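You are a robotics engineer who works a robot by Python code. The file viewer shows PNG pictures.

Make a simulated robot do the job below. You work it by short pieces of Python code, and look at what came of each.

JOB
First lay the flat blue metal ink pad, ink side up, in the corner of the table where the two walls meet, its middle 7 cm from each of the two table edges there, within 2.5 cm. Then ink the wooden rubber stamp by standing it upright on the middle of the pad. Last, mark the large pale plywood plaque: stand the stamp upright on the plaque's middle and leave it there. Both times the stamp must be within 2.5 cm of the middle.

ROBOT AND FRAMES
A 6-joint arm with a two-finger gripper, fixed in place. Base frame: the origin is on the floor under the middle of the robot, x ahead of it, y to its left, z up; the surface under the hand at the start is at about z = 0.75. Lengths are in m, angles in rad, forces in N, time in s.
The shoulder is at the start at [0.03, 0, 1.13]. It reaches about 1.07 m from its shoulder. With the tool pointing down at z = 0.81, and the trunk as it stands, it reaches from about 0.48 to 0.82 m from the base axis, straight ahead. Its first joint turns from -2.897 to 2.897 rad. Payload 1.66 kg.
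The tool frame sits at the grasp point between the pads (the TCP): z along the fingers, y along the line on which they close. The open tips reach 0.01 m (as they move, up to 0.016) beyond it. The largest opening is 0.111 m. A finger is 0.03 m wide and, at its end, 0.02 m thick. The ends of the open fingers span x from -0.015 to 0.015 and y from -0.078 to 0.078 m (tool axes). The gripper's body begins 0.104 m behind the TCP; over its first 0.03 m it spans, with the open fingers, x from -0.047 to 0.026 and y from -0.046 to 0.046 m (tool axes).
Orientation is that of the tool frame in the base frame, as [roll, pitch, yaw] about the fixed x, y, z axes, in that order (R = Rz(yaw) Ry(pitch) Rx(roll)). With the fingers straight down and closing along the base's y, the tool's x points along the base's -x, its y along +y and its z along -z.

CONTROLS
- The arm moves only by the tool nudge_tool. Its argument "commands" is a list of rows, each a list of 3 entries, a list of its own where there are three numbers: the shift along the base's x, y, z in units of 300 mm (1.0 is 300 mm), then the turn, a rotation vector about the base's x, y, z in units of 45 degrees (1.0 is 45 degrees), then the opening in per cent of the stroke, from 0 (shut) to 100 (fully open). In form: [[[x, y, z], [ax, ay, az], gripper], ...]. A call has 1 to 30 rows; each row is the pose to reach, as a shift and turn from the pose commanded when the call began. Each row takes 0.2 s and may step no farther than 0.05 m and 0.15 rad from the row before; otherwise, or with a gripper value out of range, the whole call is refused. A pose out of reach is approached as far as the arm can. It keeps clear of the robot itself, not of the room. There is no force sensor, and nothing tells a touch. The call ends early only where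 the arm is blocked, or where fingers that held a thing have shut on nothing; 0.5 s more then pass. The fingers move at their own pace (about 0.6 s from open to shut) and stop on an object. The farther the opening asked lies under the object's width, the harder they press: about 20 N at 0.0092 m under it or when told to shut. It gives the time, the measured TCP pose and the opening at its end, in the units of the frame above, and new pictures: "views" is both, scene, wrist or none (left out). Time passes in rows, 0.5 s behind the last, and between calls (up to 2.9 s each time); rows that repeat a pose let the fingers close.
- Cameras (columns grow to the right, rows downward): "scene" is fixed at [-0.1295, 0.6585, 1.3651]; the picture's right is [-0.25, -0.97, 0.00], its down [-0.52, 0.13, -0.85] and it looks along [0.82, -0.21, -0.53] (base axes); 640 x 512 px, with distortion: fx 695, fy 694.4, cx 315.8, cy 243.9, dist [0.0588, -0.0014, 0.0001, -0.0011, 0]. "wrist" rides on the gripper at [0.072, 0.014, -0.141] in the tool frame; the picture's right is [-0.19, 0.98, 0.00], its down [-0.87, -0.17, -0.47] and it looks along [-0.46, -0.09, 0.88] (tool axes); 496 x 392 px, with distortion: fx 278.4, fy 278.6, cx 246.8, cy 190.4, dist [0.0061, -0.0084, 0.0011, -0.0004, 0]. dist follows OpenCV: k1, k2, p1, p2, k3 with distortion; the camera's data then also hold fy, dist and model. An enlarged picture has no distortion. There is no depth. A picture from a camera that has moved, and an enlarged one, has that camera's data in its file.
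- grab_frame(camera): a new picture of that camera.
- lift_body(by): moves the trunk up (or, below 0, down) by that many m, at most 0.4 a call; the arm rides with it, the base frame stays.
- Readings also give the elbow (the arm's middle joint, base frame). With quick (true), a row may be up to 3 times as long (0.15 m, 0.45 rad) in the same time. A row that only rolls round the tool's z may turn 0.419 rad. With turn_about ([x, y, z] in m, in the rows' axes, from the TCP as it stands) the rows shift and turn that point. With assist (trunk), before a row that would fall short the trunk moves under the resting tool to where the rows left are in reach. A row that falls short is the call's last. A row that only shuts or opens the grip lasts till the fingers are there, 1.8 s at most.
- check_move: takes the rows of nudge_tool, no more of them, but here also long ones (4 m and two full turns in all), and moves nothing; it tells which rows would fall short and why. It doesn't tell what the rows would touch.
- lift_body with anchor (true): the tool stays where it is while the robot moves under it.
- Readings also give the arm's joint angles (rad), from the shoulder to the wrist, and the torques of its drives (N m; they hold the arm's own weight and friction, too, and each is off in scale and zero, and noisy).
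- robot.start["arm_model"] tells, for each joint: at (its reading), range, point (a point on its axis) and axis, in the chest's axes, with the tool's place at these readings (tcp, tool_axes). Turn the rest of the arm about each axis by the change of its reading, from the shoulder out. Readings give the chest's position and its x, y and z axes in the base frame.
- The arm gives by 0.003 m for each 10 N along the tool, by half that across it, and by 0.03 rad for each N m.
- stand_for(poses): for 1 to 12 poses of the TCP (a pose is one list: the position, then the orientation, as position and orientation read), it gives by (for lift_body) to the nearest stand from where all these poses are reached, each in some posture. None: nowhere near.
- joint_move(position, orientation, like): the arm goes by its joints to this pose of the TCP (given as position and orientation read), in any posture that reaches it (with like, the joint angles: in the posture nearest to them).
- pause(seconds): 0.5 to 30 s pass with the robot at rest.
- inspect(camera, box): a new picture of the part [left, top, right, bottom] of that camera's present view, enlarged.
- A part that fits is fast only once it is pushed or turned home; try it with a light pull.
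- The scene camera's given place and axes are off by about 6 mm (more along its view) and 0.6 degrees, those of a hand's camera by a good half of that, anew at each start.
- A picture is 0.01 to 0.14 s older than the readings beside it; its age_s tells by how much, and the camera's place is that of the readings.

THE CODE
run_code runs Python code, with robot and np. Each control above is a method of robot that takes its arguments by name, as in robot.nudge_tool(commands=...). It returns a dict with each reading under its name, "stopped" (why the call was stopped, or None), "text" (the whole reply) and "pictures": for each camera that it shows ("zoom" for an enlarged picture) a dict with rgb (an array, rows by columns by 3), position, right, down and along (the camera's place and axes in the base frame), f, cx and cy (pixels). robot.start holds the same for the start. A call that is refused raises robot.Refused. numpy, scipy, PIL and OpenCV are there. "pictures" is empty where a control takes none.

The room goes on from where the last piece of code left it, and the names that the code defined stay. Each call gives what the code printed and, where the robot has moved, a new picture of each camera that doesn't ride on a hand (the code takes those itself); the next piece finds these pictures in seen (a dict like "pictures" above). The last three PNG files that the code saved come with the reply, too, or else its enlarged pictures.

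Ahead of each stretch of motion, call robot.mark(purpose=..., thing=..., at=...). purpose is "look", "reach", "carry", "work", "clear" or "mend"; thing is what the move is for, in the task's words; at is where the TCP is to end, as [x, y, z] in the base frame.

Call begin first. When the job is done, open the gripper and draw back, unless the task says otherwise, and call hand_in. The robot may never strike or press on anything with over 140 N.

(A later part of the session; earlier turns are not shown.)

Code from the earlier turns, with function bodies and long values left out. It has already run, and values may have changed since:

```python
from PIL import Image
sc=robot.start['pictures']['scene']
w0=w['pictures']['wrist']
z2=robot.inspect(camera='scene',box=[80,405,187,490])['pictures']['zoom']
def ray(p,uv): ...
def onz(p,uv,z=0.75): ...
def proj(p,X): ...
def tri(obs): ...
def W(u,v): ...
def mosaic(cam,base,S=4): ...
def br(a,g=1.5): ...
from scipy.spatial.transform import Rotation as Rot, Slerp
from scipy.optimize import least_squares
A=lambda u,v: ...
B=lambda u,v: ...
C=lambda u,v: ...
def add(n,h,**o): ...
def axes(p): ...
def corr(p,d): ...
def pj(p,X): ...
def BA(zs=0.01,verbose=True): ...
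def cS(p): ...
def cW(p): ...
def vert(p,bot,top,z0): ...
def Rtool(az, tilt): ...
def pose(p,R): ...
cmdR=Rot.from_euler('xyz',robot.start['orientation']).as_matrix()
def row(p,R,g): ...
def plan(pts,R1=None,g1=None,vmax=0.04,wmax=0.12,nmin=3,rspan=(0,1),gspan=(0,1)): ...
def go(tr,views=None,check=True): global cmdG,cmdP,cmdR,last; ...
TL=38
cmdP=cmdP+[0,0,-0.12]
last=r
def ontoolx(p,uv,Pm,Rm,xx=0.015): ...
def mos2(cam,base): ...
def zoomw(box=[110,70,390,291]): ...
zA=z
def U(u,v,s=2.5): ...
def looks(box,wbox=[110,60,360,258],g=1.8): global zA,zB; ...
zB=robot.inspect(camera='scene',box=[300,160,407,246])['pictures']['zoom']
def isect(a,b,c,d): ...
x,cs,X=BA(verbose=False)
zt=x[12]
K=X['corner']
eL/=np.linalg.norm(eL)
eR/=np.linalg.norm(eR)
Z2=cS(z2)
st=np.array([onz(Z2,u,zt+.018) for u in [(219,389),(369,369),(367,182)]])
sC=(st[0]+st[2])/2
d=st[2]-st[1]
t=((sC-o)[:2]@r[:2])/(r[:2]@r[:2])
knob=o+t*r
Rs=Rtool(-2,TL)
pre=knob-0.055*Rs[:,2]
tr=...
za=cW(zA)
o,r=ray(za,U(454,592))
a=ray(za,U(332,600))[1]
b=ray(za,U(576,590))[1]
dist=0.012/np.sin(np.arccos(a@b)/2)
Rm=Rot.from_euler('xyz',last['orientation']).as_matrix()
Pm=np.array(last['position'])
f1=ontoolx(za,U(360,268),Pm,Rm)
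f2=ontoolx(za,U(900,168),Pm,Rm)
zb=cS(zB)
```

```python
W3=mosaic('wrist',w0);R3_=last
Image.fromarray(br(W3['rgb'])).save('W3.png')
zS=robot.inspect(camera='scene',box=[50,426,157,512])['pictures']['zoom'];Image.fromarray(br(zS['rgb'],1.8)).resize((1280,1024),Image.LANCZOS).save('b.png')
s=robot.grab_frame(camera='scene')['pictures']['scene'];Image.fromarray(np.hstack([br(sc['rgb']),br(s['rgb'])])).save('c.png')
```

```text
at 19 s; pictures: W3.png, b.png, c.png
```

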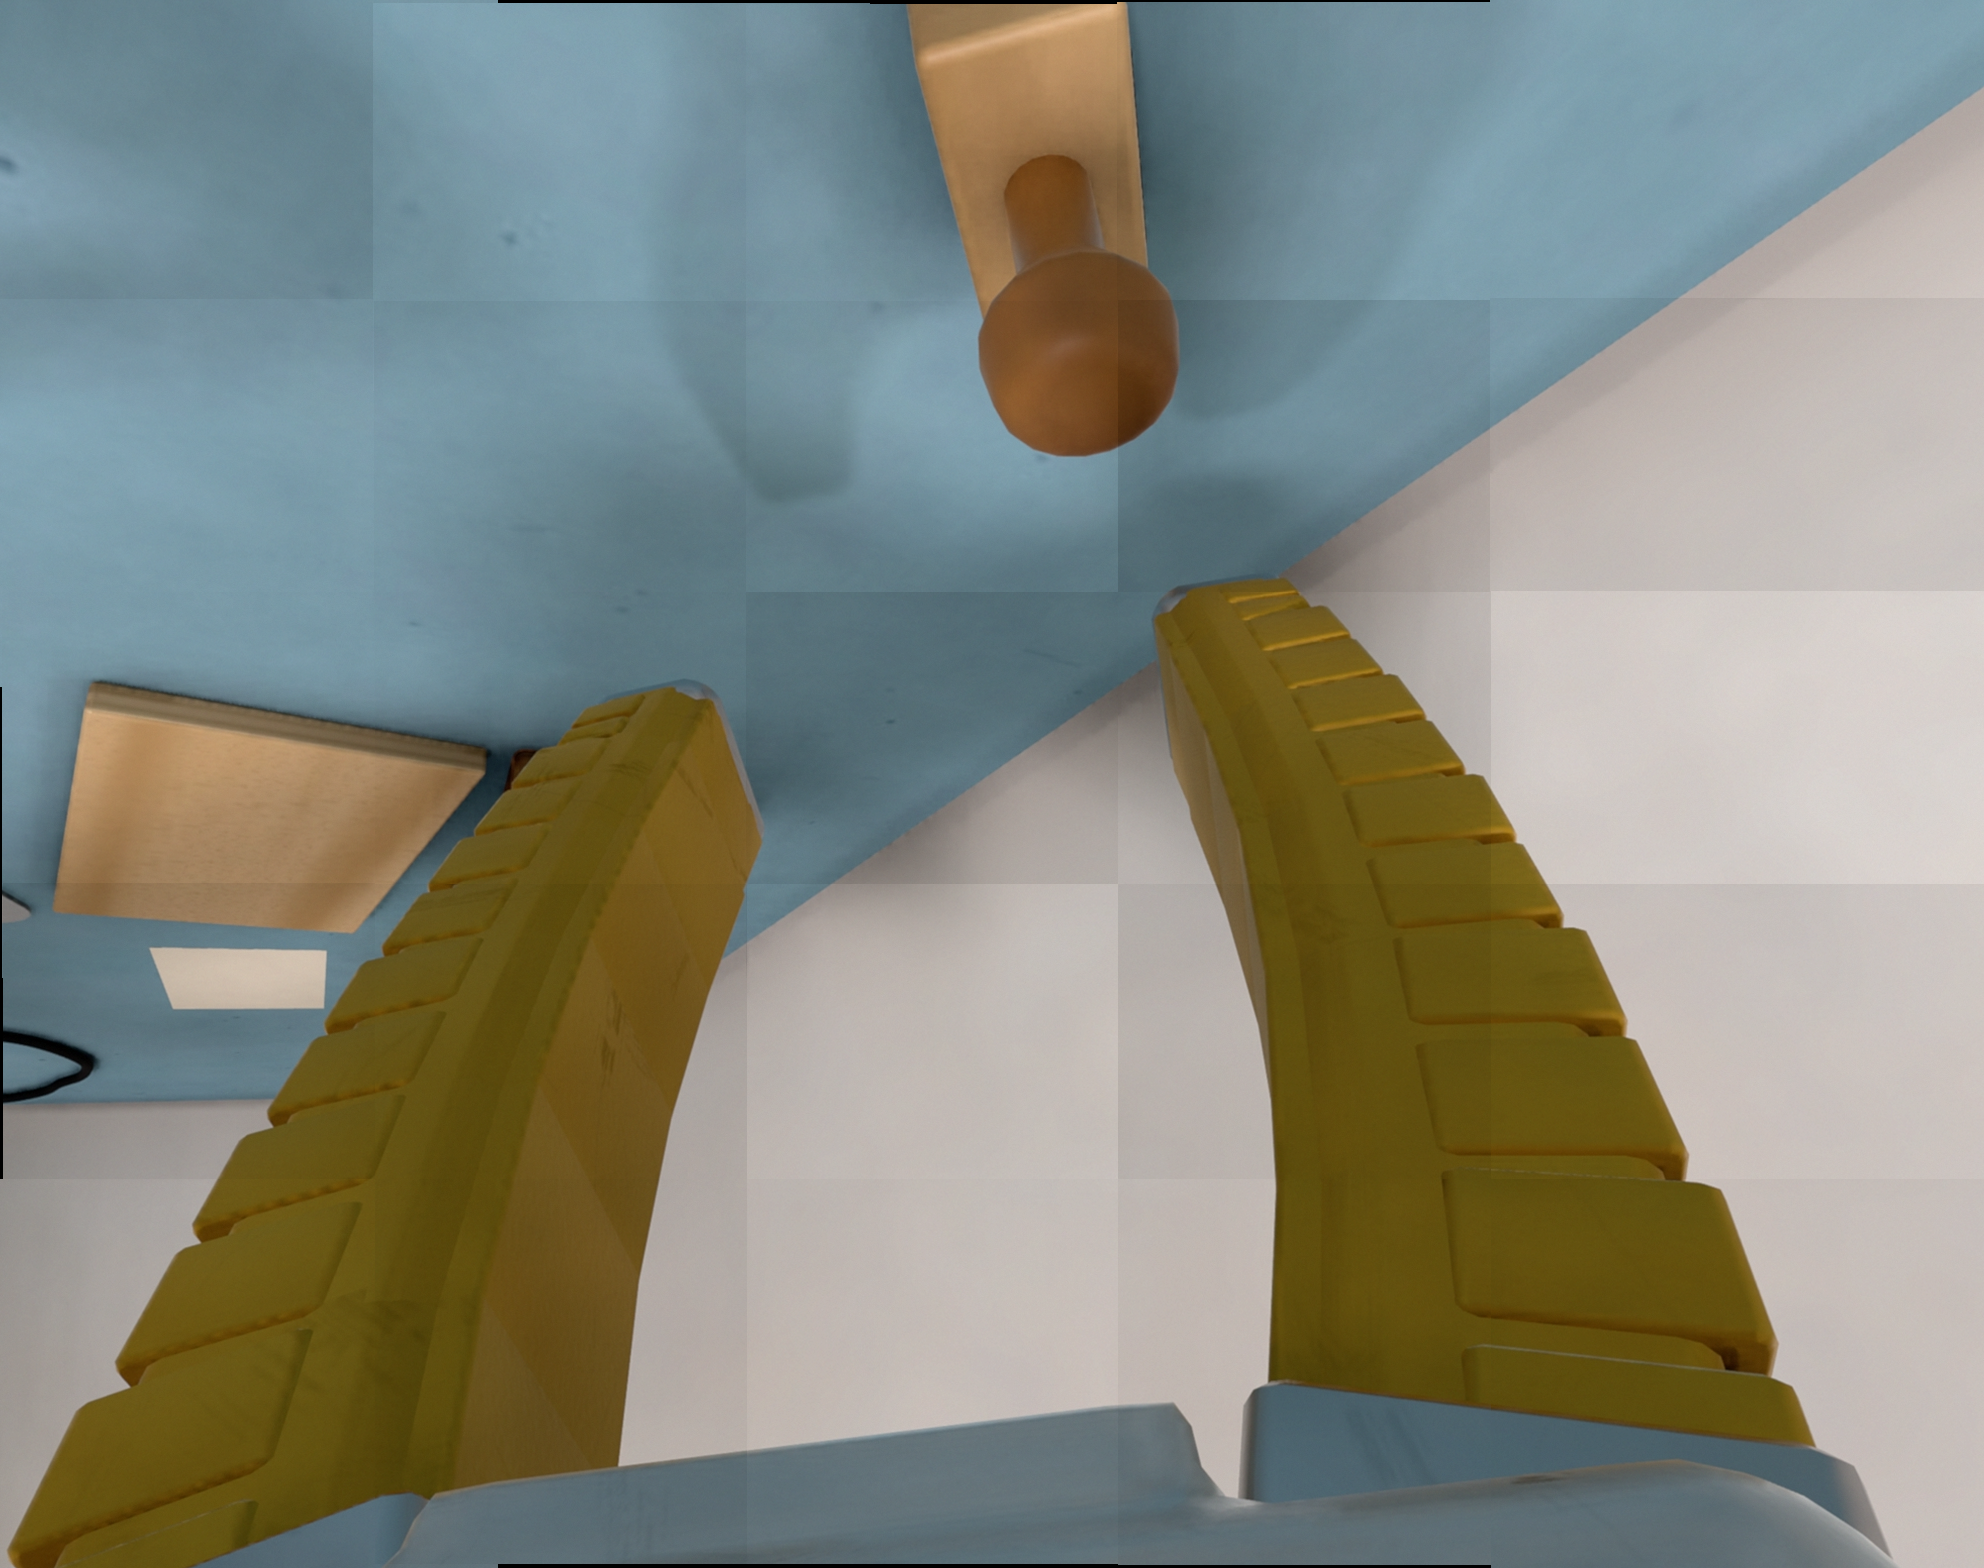

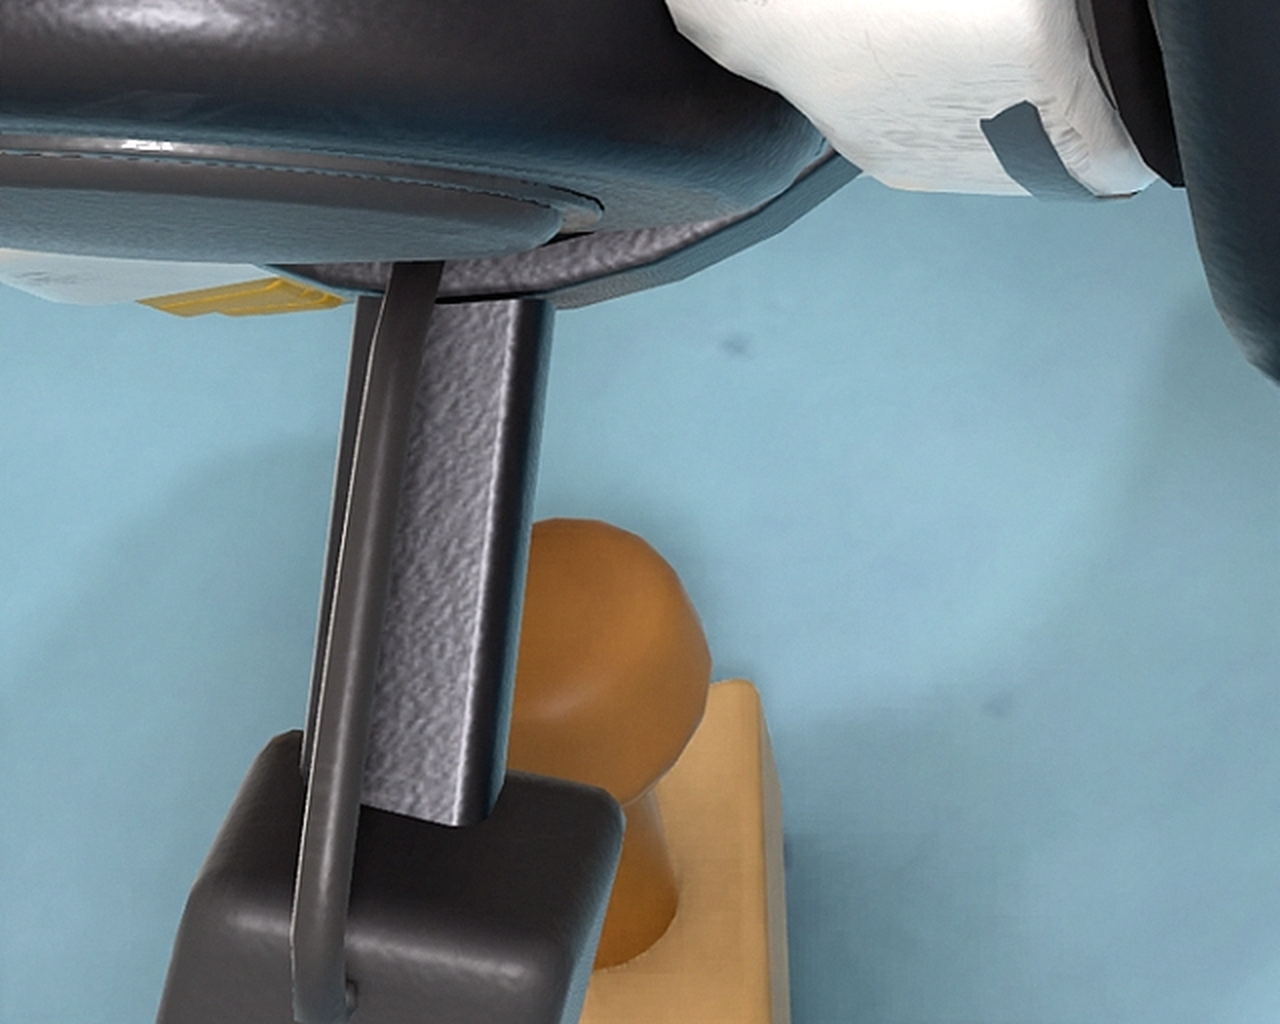

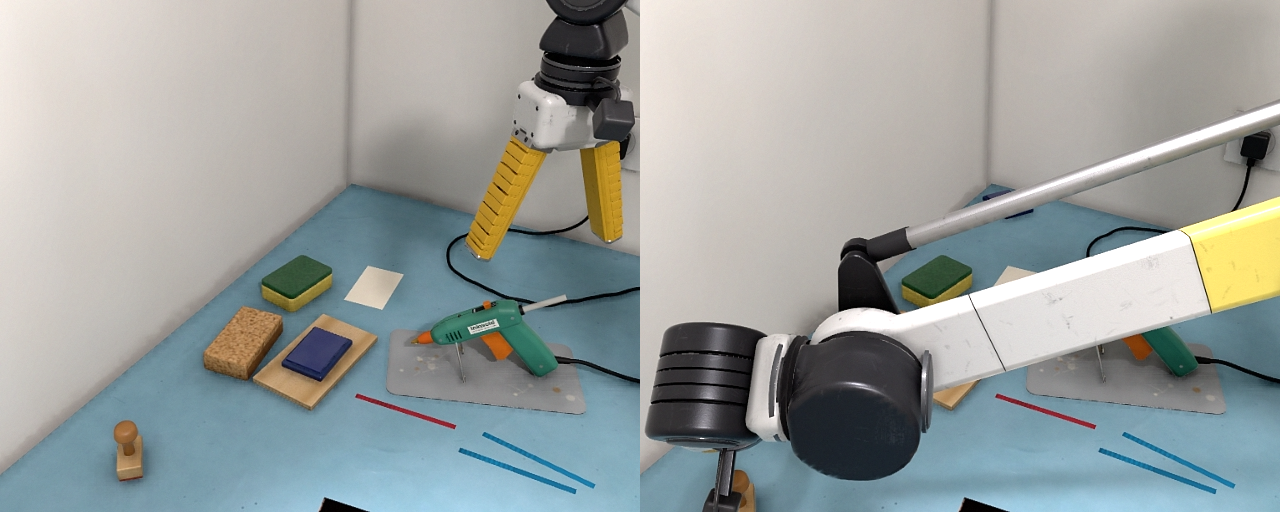

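```python
Wc=cW(W3)
print([onz(Wc,u,zt+.008) for u in [(83,708),(487,772),(353,933),(53,911)]],X['plqR'],X['plqF'])
print(onz(Wc,(149,948),zt),X['card2'])
a=onz(Wc,(918,70),zt+.018);b=onz(Wc,(983,315),zt+.018);c=onz(Wc,(1127,10),zt+.018);d=onz(Wc,(1148,265),zt+.018)
print(a,b,c,d,np.degrees(np.arctan2(*(b-a+d-c)[[1,0]])))
print('scene far corner',onz(cS(zS),W(757,678),zt+.018),st[2])
knob=np.array([0.379,0.746,0.797])
robot.mark(purpose='reach',thing='wooden rubber stamp',at=[0.379,0.746,0.796])
tr=plan([[0.372,0.747,0.843],[0.3795,0.7455,0.796]],vmax=0.018);print(np.array([t[0] for t in tr]))
go(tr)
looks([50,426,157,512],wbox=[110,40,360,238])
```

```text
[array([0.463 , 0.505 , 0.7568]), array([0.5308, 0.5651, 0.7568]), array([0.6367, 0.4422, 0.7568]), array([0.5691, 0.3834, 0.7568])] [0.5672 0.3868 0.7578] [0.635  0.4449 0.7571]
[0.6349 0.354  0.7488] [0.6323 0.357  0.749 ]
[0.3577 0.733  0.7668] [0.398  0.7336 0.7668] [0.357  0.7589 0.7668] [0.3957 0.7595 0.7668] 0.8526118341662675
scene far corner [0.4009 0.7343 0.7668] [0.4599 0.7035 0.7668]
[[0.4009 0.7218 0.8403]
 [0.39   0.7316 0.8381]
 [0.3815 0.7401 0.8295]
 [0.3782 0.7445 0.8158]
 [0.3788 0.7456 0.8009]
 [0.3795 0.7455 0.796 ]]
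6 rows; stopped None pos [0.379, 0.7474, 0.7945] err [-0.0005  0.0019 -0.0015] rot err [-0.0053 -0.0026  0.0052] w 0.0618
  q [-1.316, 1.262, 0.0, 1.958, -0.654, 1.436, 1.391] tq [0.55, -36.42, 1.49, -12.85, -0.91, -0.2, -0.26] chest [-0.0006, -0.0004, 1.0084]
at 20 s; pictures: scene, a.png, b.png
```

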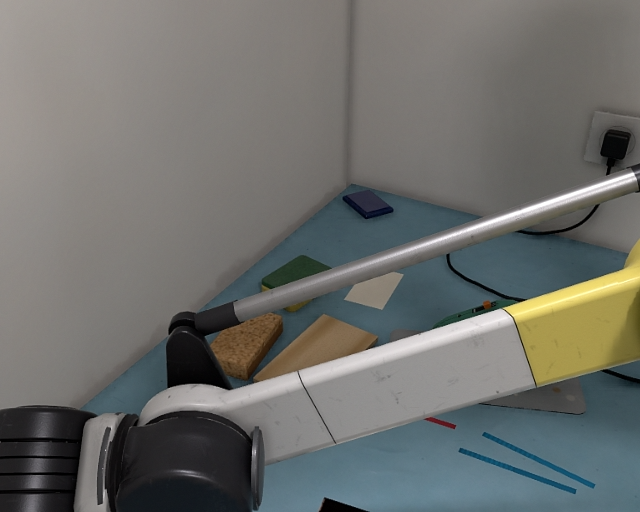

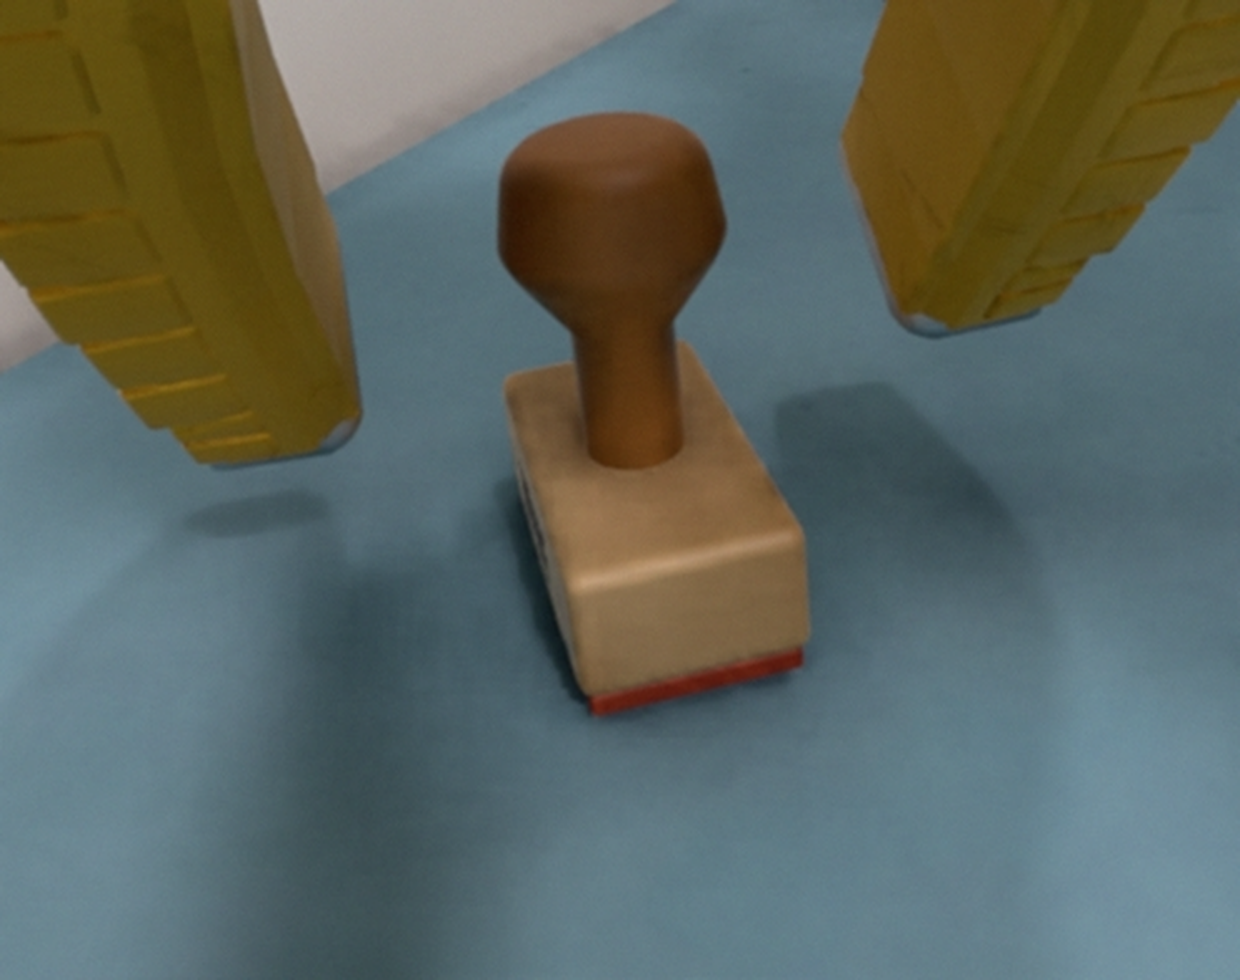

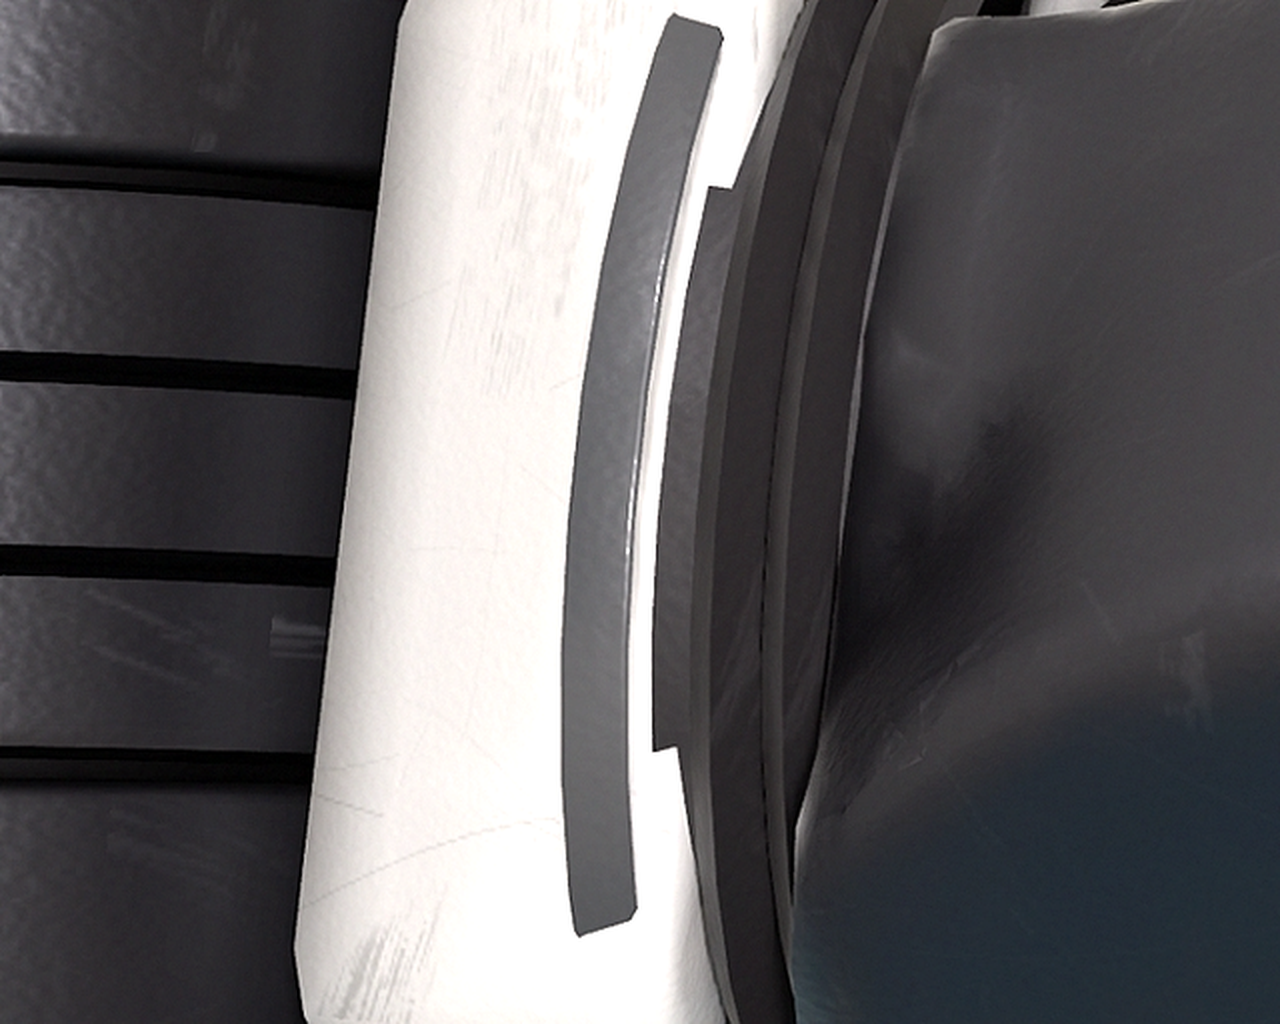

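```python
za=cW(zA);Rm=Rot.from_euler('xyz',last['orientation']).as_matrix();Pm=np.array(last['position'])
kn,e=tri([(za,U(612,225)),(Wc,(1079,350))]);print(kn,e,Rm.T@(kn-Pm))
go([(cmdP,cmdR,11)],check=False)
looks([315,170,422,256],wbox=[110,40,360,238],g=2);zG=zA
```

```text
[0.3751 0.746  0.7995] [np.float64(0.0002123251563921481), np.float64(0.00021232515639208531)] [-0.     -0.0015 -0.0063]
1 rows; stopped None pos [0.3789, 0.7475, 0.7944] err [-0.0006  0.002  -0.0016] rot err [-0.0037 -0.0017  0.0045] w 0.0143
  q [-1.316, 1.262, 0.0, 1.96, -0.654, 1.436, 1.391] tq [0.78, -36.1, 1.52, -12.99, -1.06, -0.26, -0.3] chest [-0.0005, -0.0003, 1.0083]
at 21 s; pictures: scene, a.png, b.png
```

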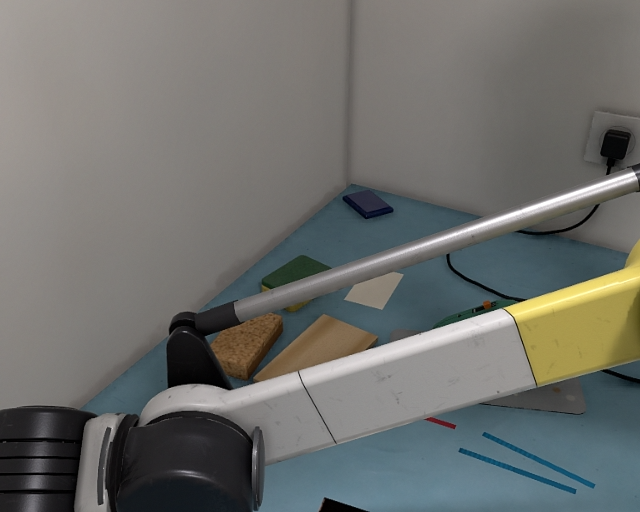

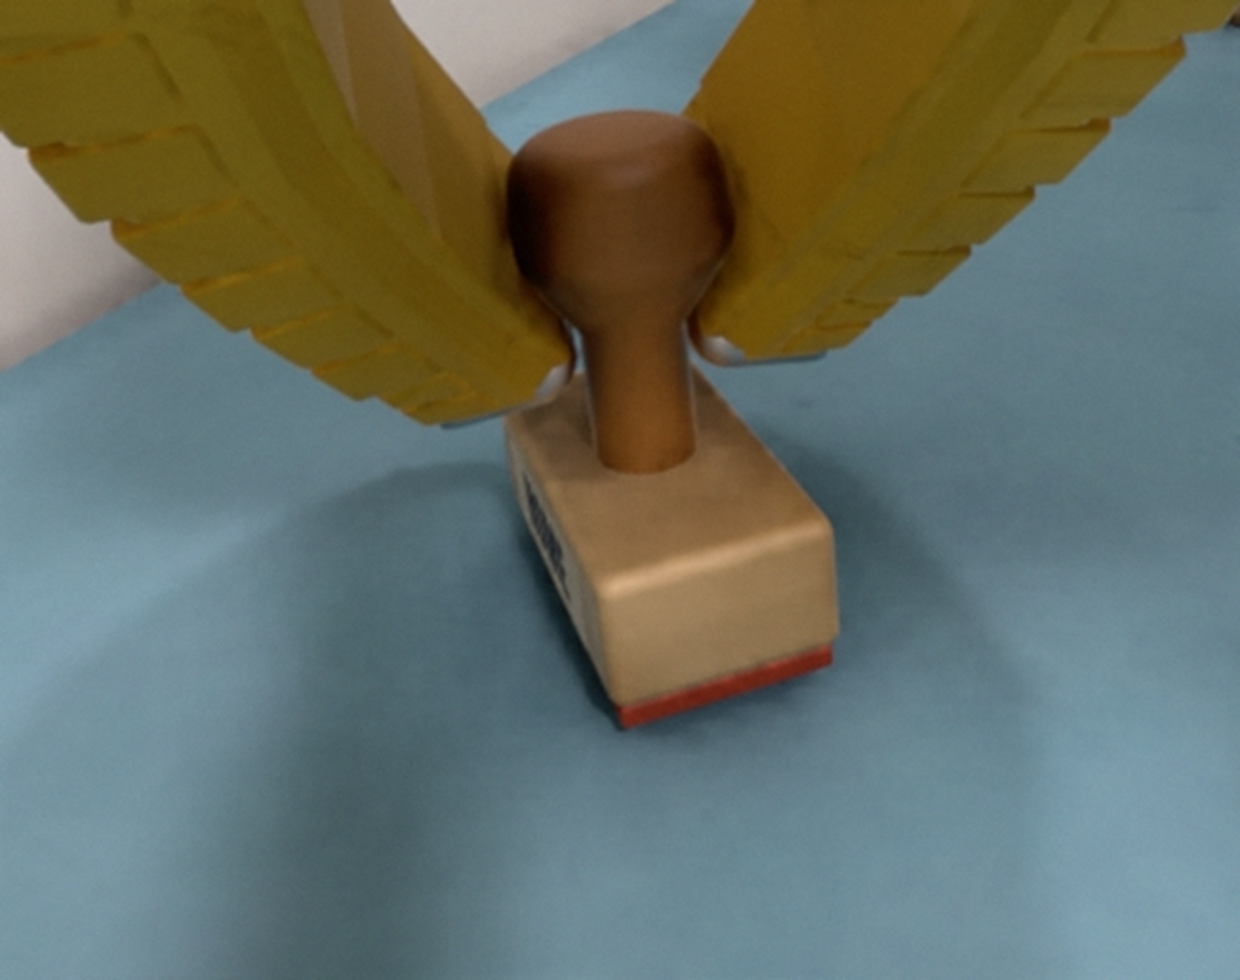

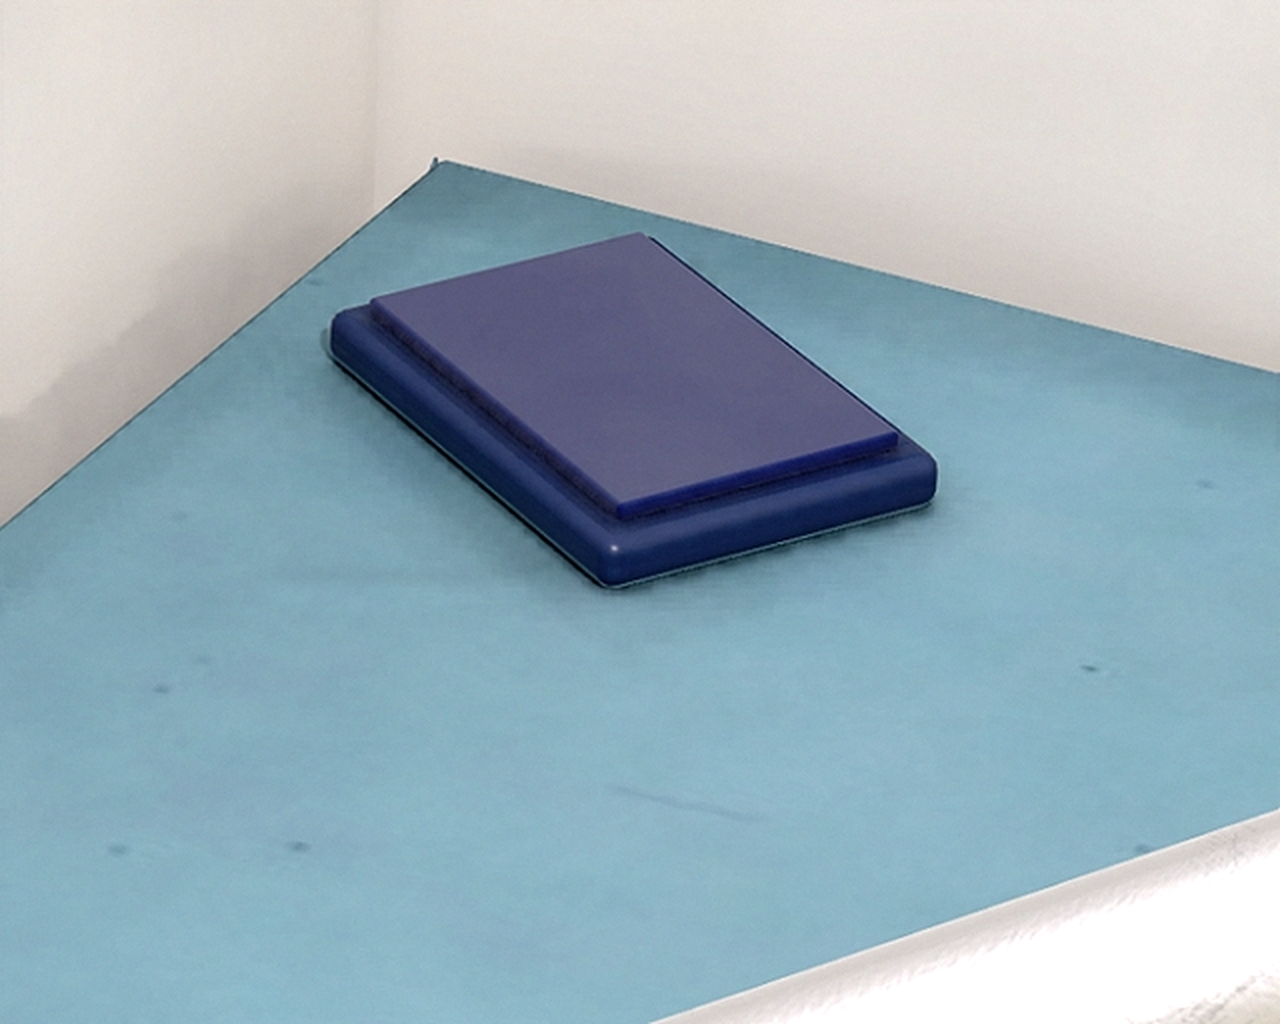

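```python
zb=cS(zB);ink=np.array([onz(zb,W(*u),zt+.012) for u in [(643,232),(371,300),(619,504),(898,432)]]);pc=ink.mean(0)
print('pad',pc,(pc-K)@eL,(pc-K)@eR)
go([(cmdP,cmdR,4)],check=False)
looks([315,170,422,256],wbox=[110,40,360,238],g=2);zG=zA
```

```text
pad [0.9374 0.2784 0.7608] 0.06895085327063469 0.06874313354867348
1 rows; stopped None pos [0.3789, 0.7475, 0.7942] err [-0.0006  0.002  -0.0018] rot err [-0.0037 -0.0017  0.0045] w 0.0061
  q [-1.316, 1.262, 0.0, 1.96, -0.654, 1.436, 1.391] tq [0.65, -36.17, 1.48, -13.43, -1.06, -0.27, -0.31] chest [-0.0005, -0.0003, 1.0083]
at 22 s; pictures: scene, a.png, b.png
```

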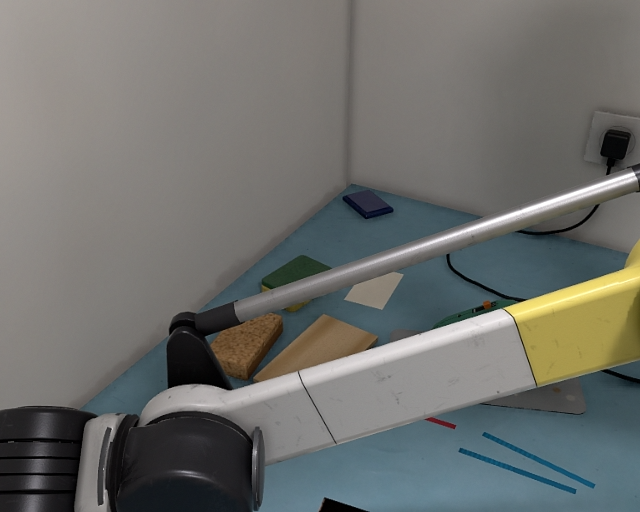

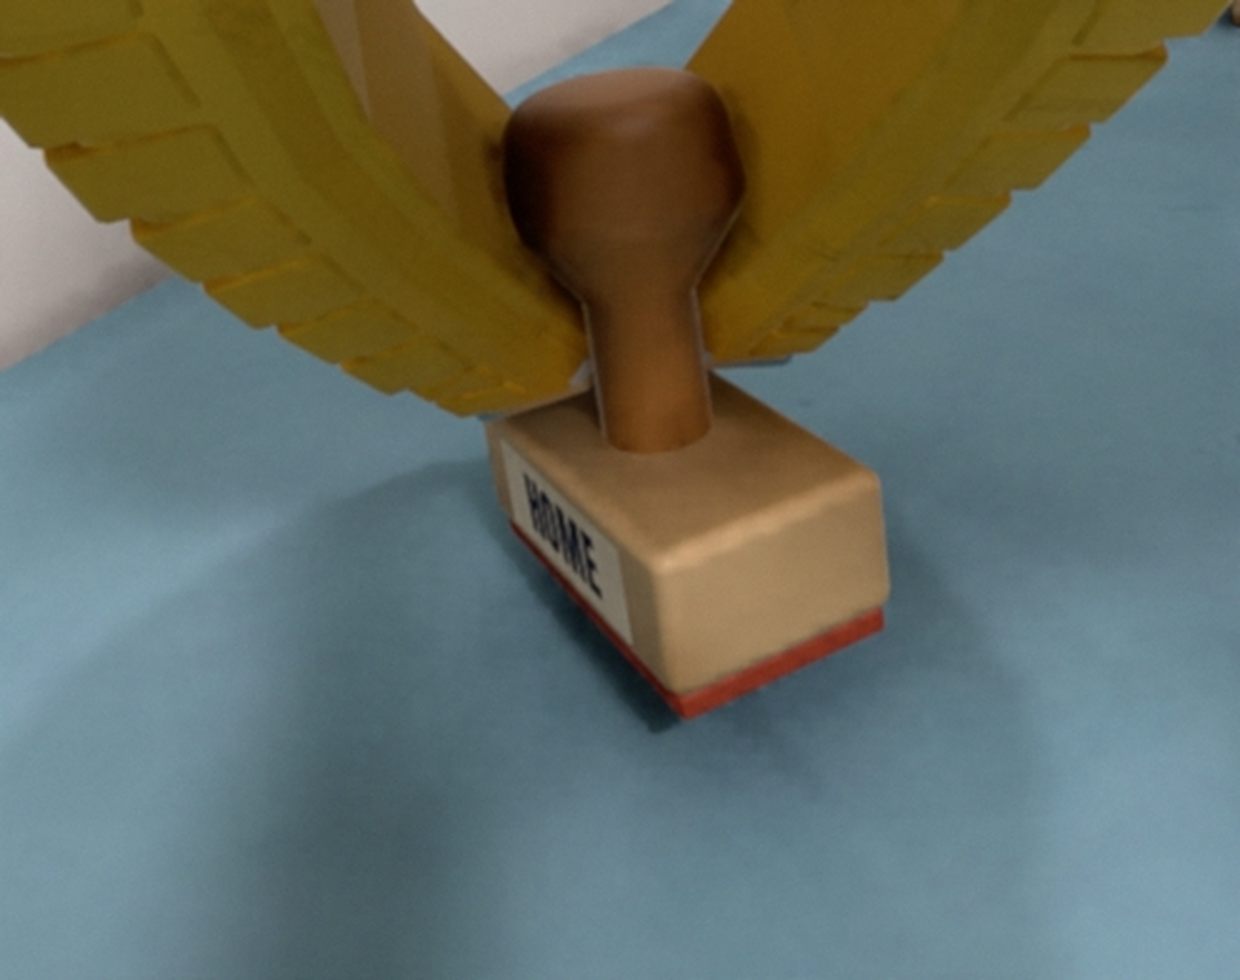

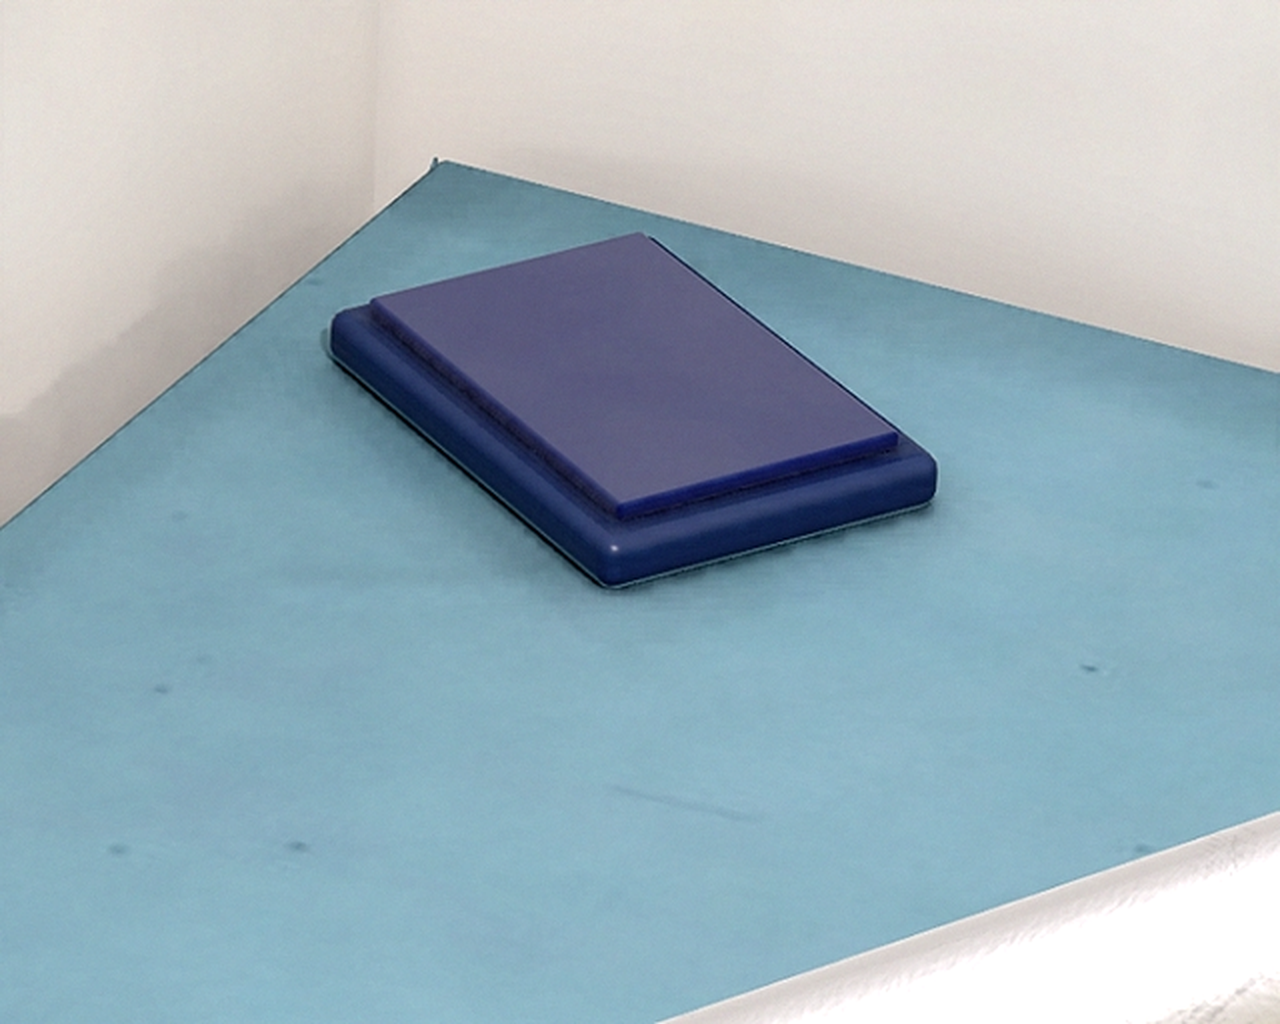

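```python
def fitstamp(p,obs,x0):
    def res(v):
        R=Rot.from_rotvec(v[3:]).as_matrix()
        return np.concatenate([pj(p,v[:3]+R@np.array(m))-uv for m,uv in obs])
    s=least_squares(res,x0,x_scale=[.001]*3+[.02]*3);print('base',s.x[:3],'rpy',Rot.from_rotvec(s.x[3:]).as_euler('xyz',degrees=True),'rms',np.sqrt(np.mean(s.fun**2)));return s.x
RN,RW,BN,BW,BH=.0212,.012,.0222,.0128,.018
M=dict(rnl=(-RN,RW,0),rnr=(-RN,-RW,0),rfl=(RN,RW,0),tnl=(-BN,BW,BH),tnr=(-BN,-BW,BH),tfl=(BN,BW,BH),tfr=(BN,-BW,BH),knob=(0,0,.0485))
def O(**k): return [(M[n],U(*uv)) for n,uv in k.items()]
s0=fitstamp(za,O(rnl=(595,716),rnr=(803,666),tnl=(572,588),tnr=(804,529),tfl=(503,377),tfr=(690,342),knob=(612,230)),[.378,.746,.749,0,0,0])
s1=fitstamp(cW(zA),O(rnl=(686,719),rnr=(884,628),rfl=(511,528),tnl=(660,565),tnr=(879,474),tfl=(484,420),knob=(624,187)),[.378,.746,.749,0,0,0])
```

```text
base [0.3806 0.7448 0.7493] rpy [-0.4703 -1.368   0.8728] rms 1.5629903702598358
base [0.3694 0.7435 0.7557] rpy [ 0.4341  5.5877 16.3731] rms 1.814381916051499
at 22 s; pictures: none, as the robot has not moved
```

```python
robot.mark(purpose='mend',thing='wooden rubber stamp',at=[0.368,0.743,0.774])
p=cmdP+[0,0,-0.005]
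go([(cmdP+[0,0,-0.003],cmdR,4),(p,cmdR,4),(p,cmdR,14),(p,cmdR,50)],check=False)
looks([315,170,422,256],wbox=[110,40,360,238],g=2)
import os;os.remove('b.png')
```

```text
4 rows; stopped None pos [0.3805, 0.7454, 0.7907] err [ 0.001  -0.0001 -0.0003] rot err [-0.0037 -0.0017  0.0045] w 0.0563
  q [-1.316, 1.271, 0.0, 1.965, -0.654, 1.435, 1.391] tq [0.6, -36.35, 1.45, -12.92, -0.98, -0.31, -0.29] chest [-0.0005, -0.0003, 1.0083]
at 24 s; pictures: scene, a.png
```

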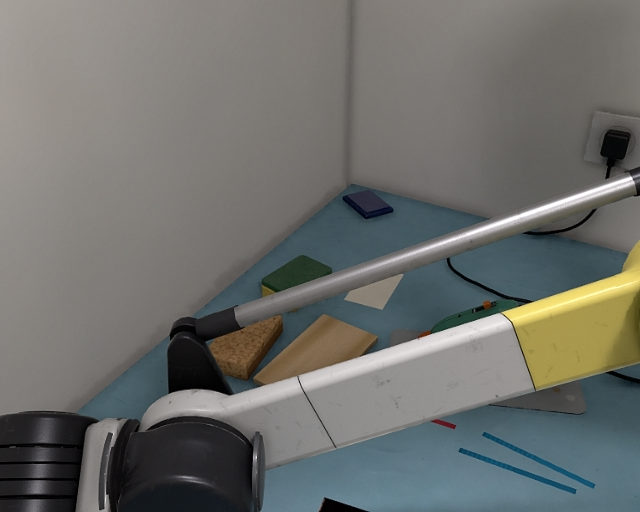

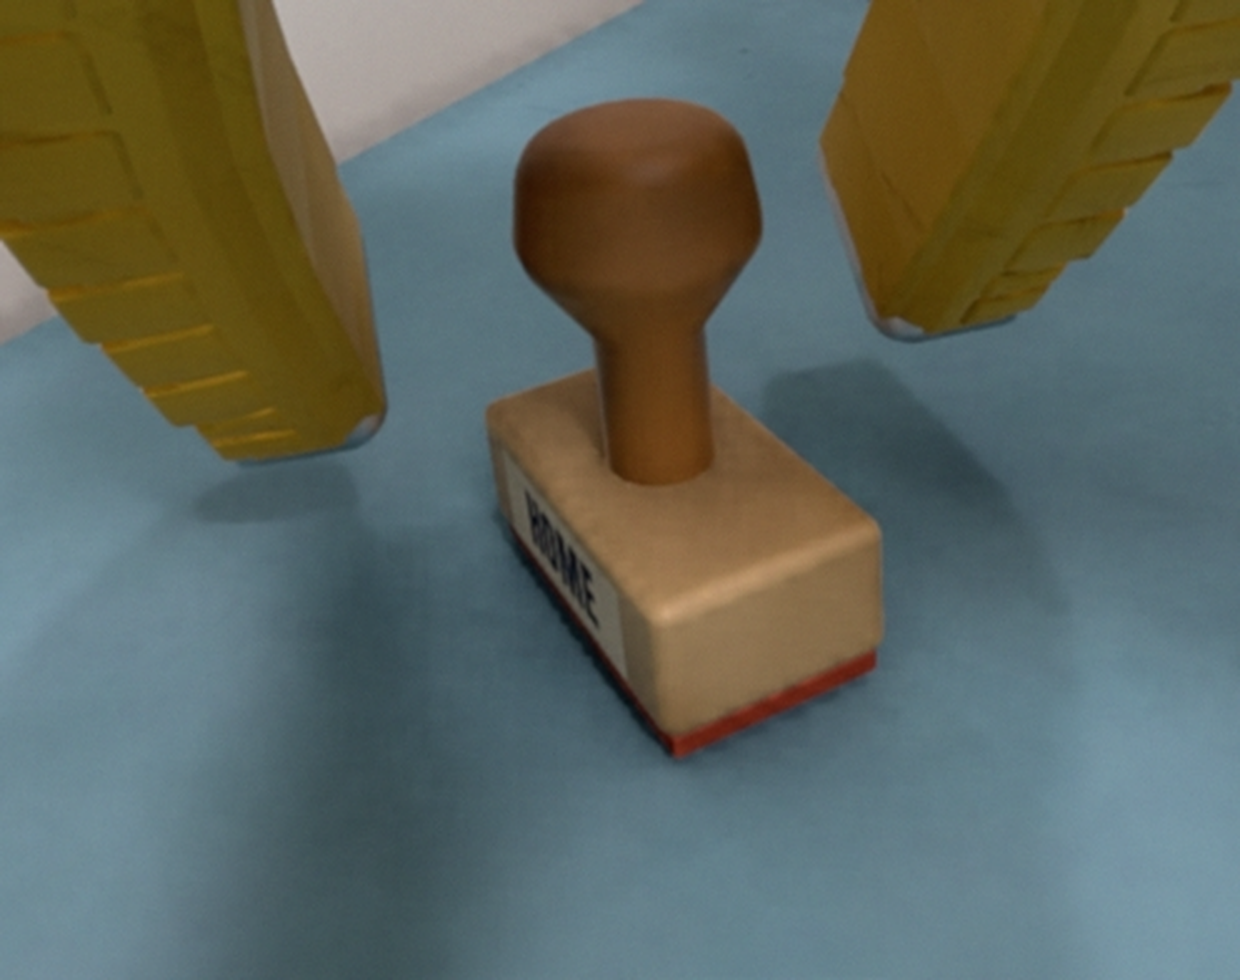

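```python
s2=fitstamp(cW(zA),O(rnl=(676,759),rnr=(876,666),rfl=(514,537),tnl=(657,620),tnr=(881,524),tfl=(484,408),knob=(638,227)),[.37,.746,.749,0,0,0])
yaw=Rot.from_rotvec(s2[3:]).as_euler('xyz',degrees=True)[2]
assert abs(yaw-16)<5 and np.linalg.norm(s2[:2]-[.370,.743])<.006
h=np.array([np.cos(np.radians(yaw)),np.sin(np.radians(yaw))])
g=np.r_[s2[:2]-0.005*h,0.7735];print(g)
robot.mark(purpose='reach',thing='wooden rubber stamp',at=[float(v) for v in g])
go(plan([g],Rtool(yaw,TL),vmax=0.01))
def lw():
    global zA
    zA=zoomw([110,70,360,268]);Image.fromarray(br(zA['rgb'])).resize((1240,980),Image.LANCZOS).rotate(180).save('a.png')
lw()
```

```text
base [0.3691 0.7434 0.7495] rpy [-0.6501 -0.7206 14.2847] rms 1.5056010306086325
[0.3643 0.7422 0.7735]
4 rows; stopped None pos [0.3648, 0.7425, 0.7718] err [ 0.0005  0.0003 -0.0017] rot err [-0.0005 -0.003   0.0053] w 0.0563
  q [-1.314, 1.147, 0.0, 2.168, -0.602, 1.264, 1.155] tq [0.84, -34.37, 1.45, -12.51, -0.83, -0.58, -0.29] chest [-0.0004, -0.0005, 1.0084]
at 25 s; pictures: scene, a.png
```

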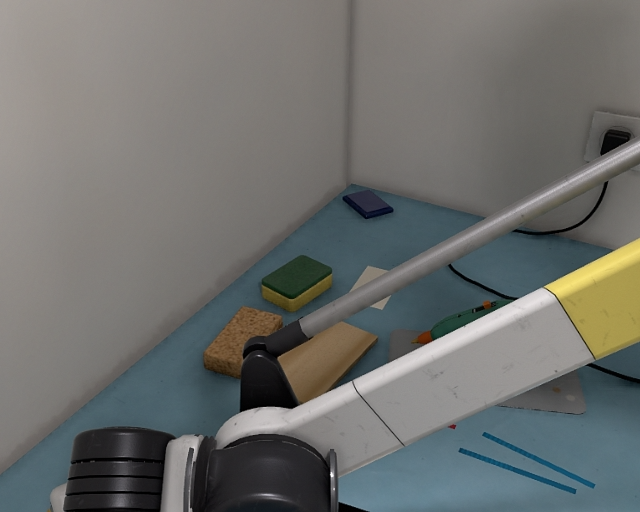

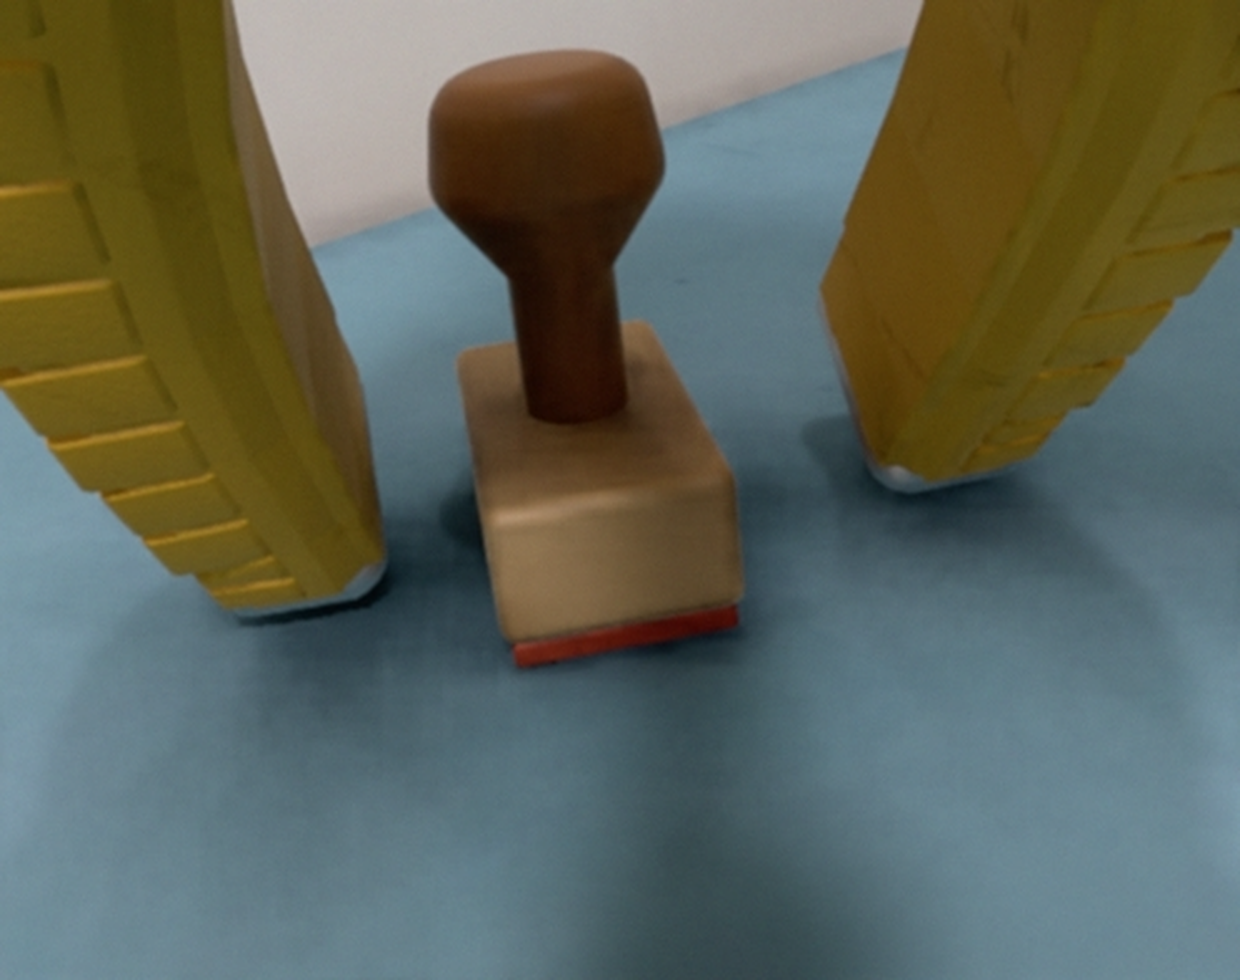

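```python
p=cmdP+0.002*cmdR[:,1]+[0,0,0.0015]
go([(p,cmdR,42),(p,cmdR,13)],check=False)
lw();zG=zA;gP=cmdP.copy();gR=cmdR.copy();rG=last
```

```text
2 rows; stopped None pos [0.3639, 0.744, 0.7742] err [ 0.0001 -0.0001 -0.0008] rot err [-0.0005 -0.003   0.0053] w 0.0233
  q [-1.316, 1.15, 0.0, 2.157, -0.602, 1.265, 1.157] tq [0.94, -34.08, 1.48, -12.25, -0.89, -0.39, -0.28] chest [-0.0005, -0.0003, 1.0083]
at 26 s; pictures: scene, a.png
```

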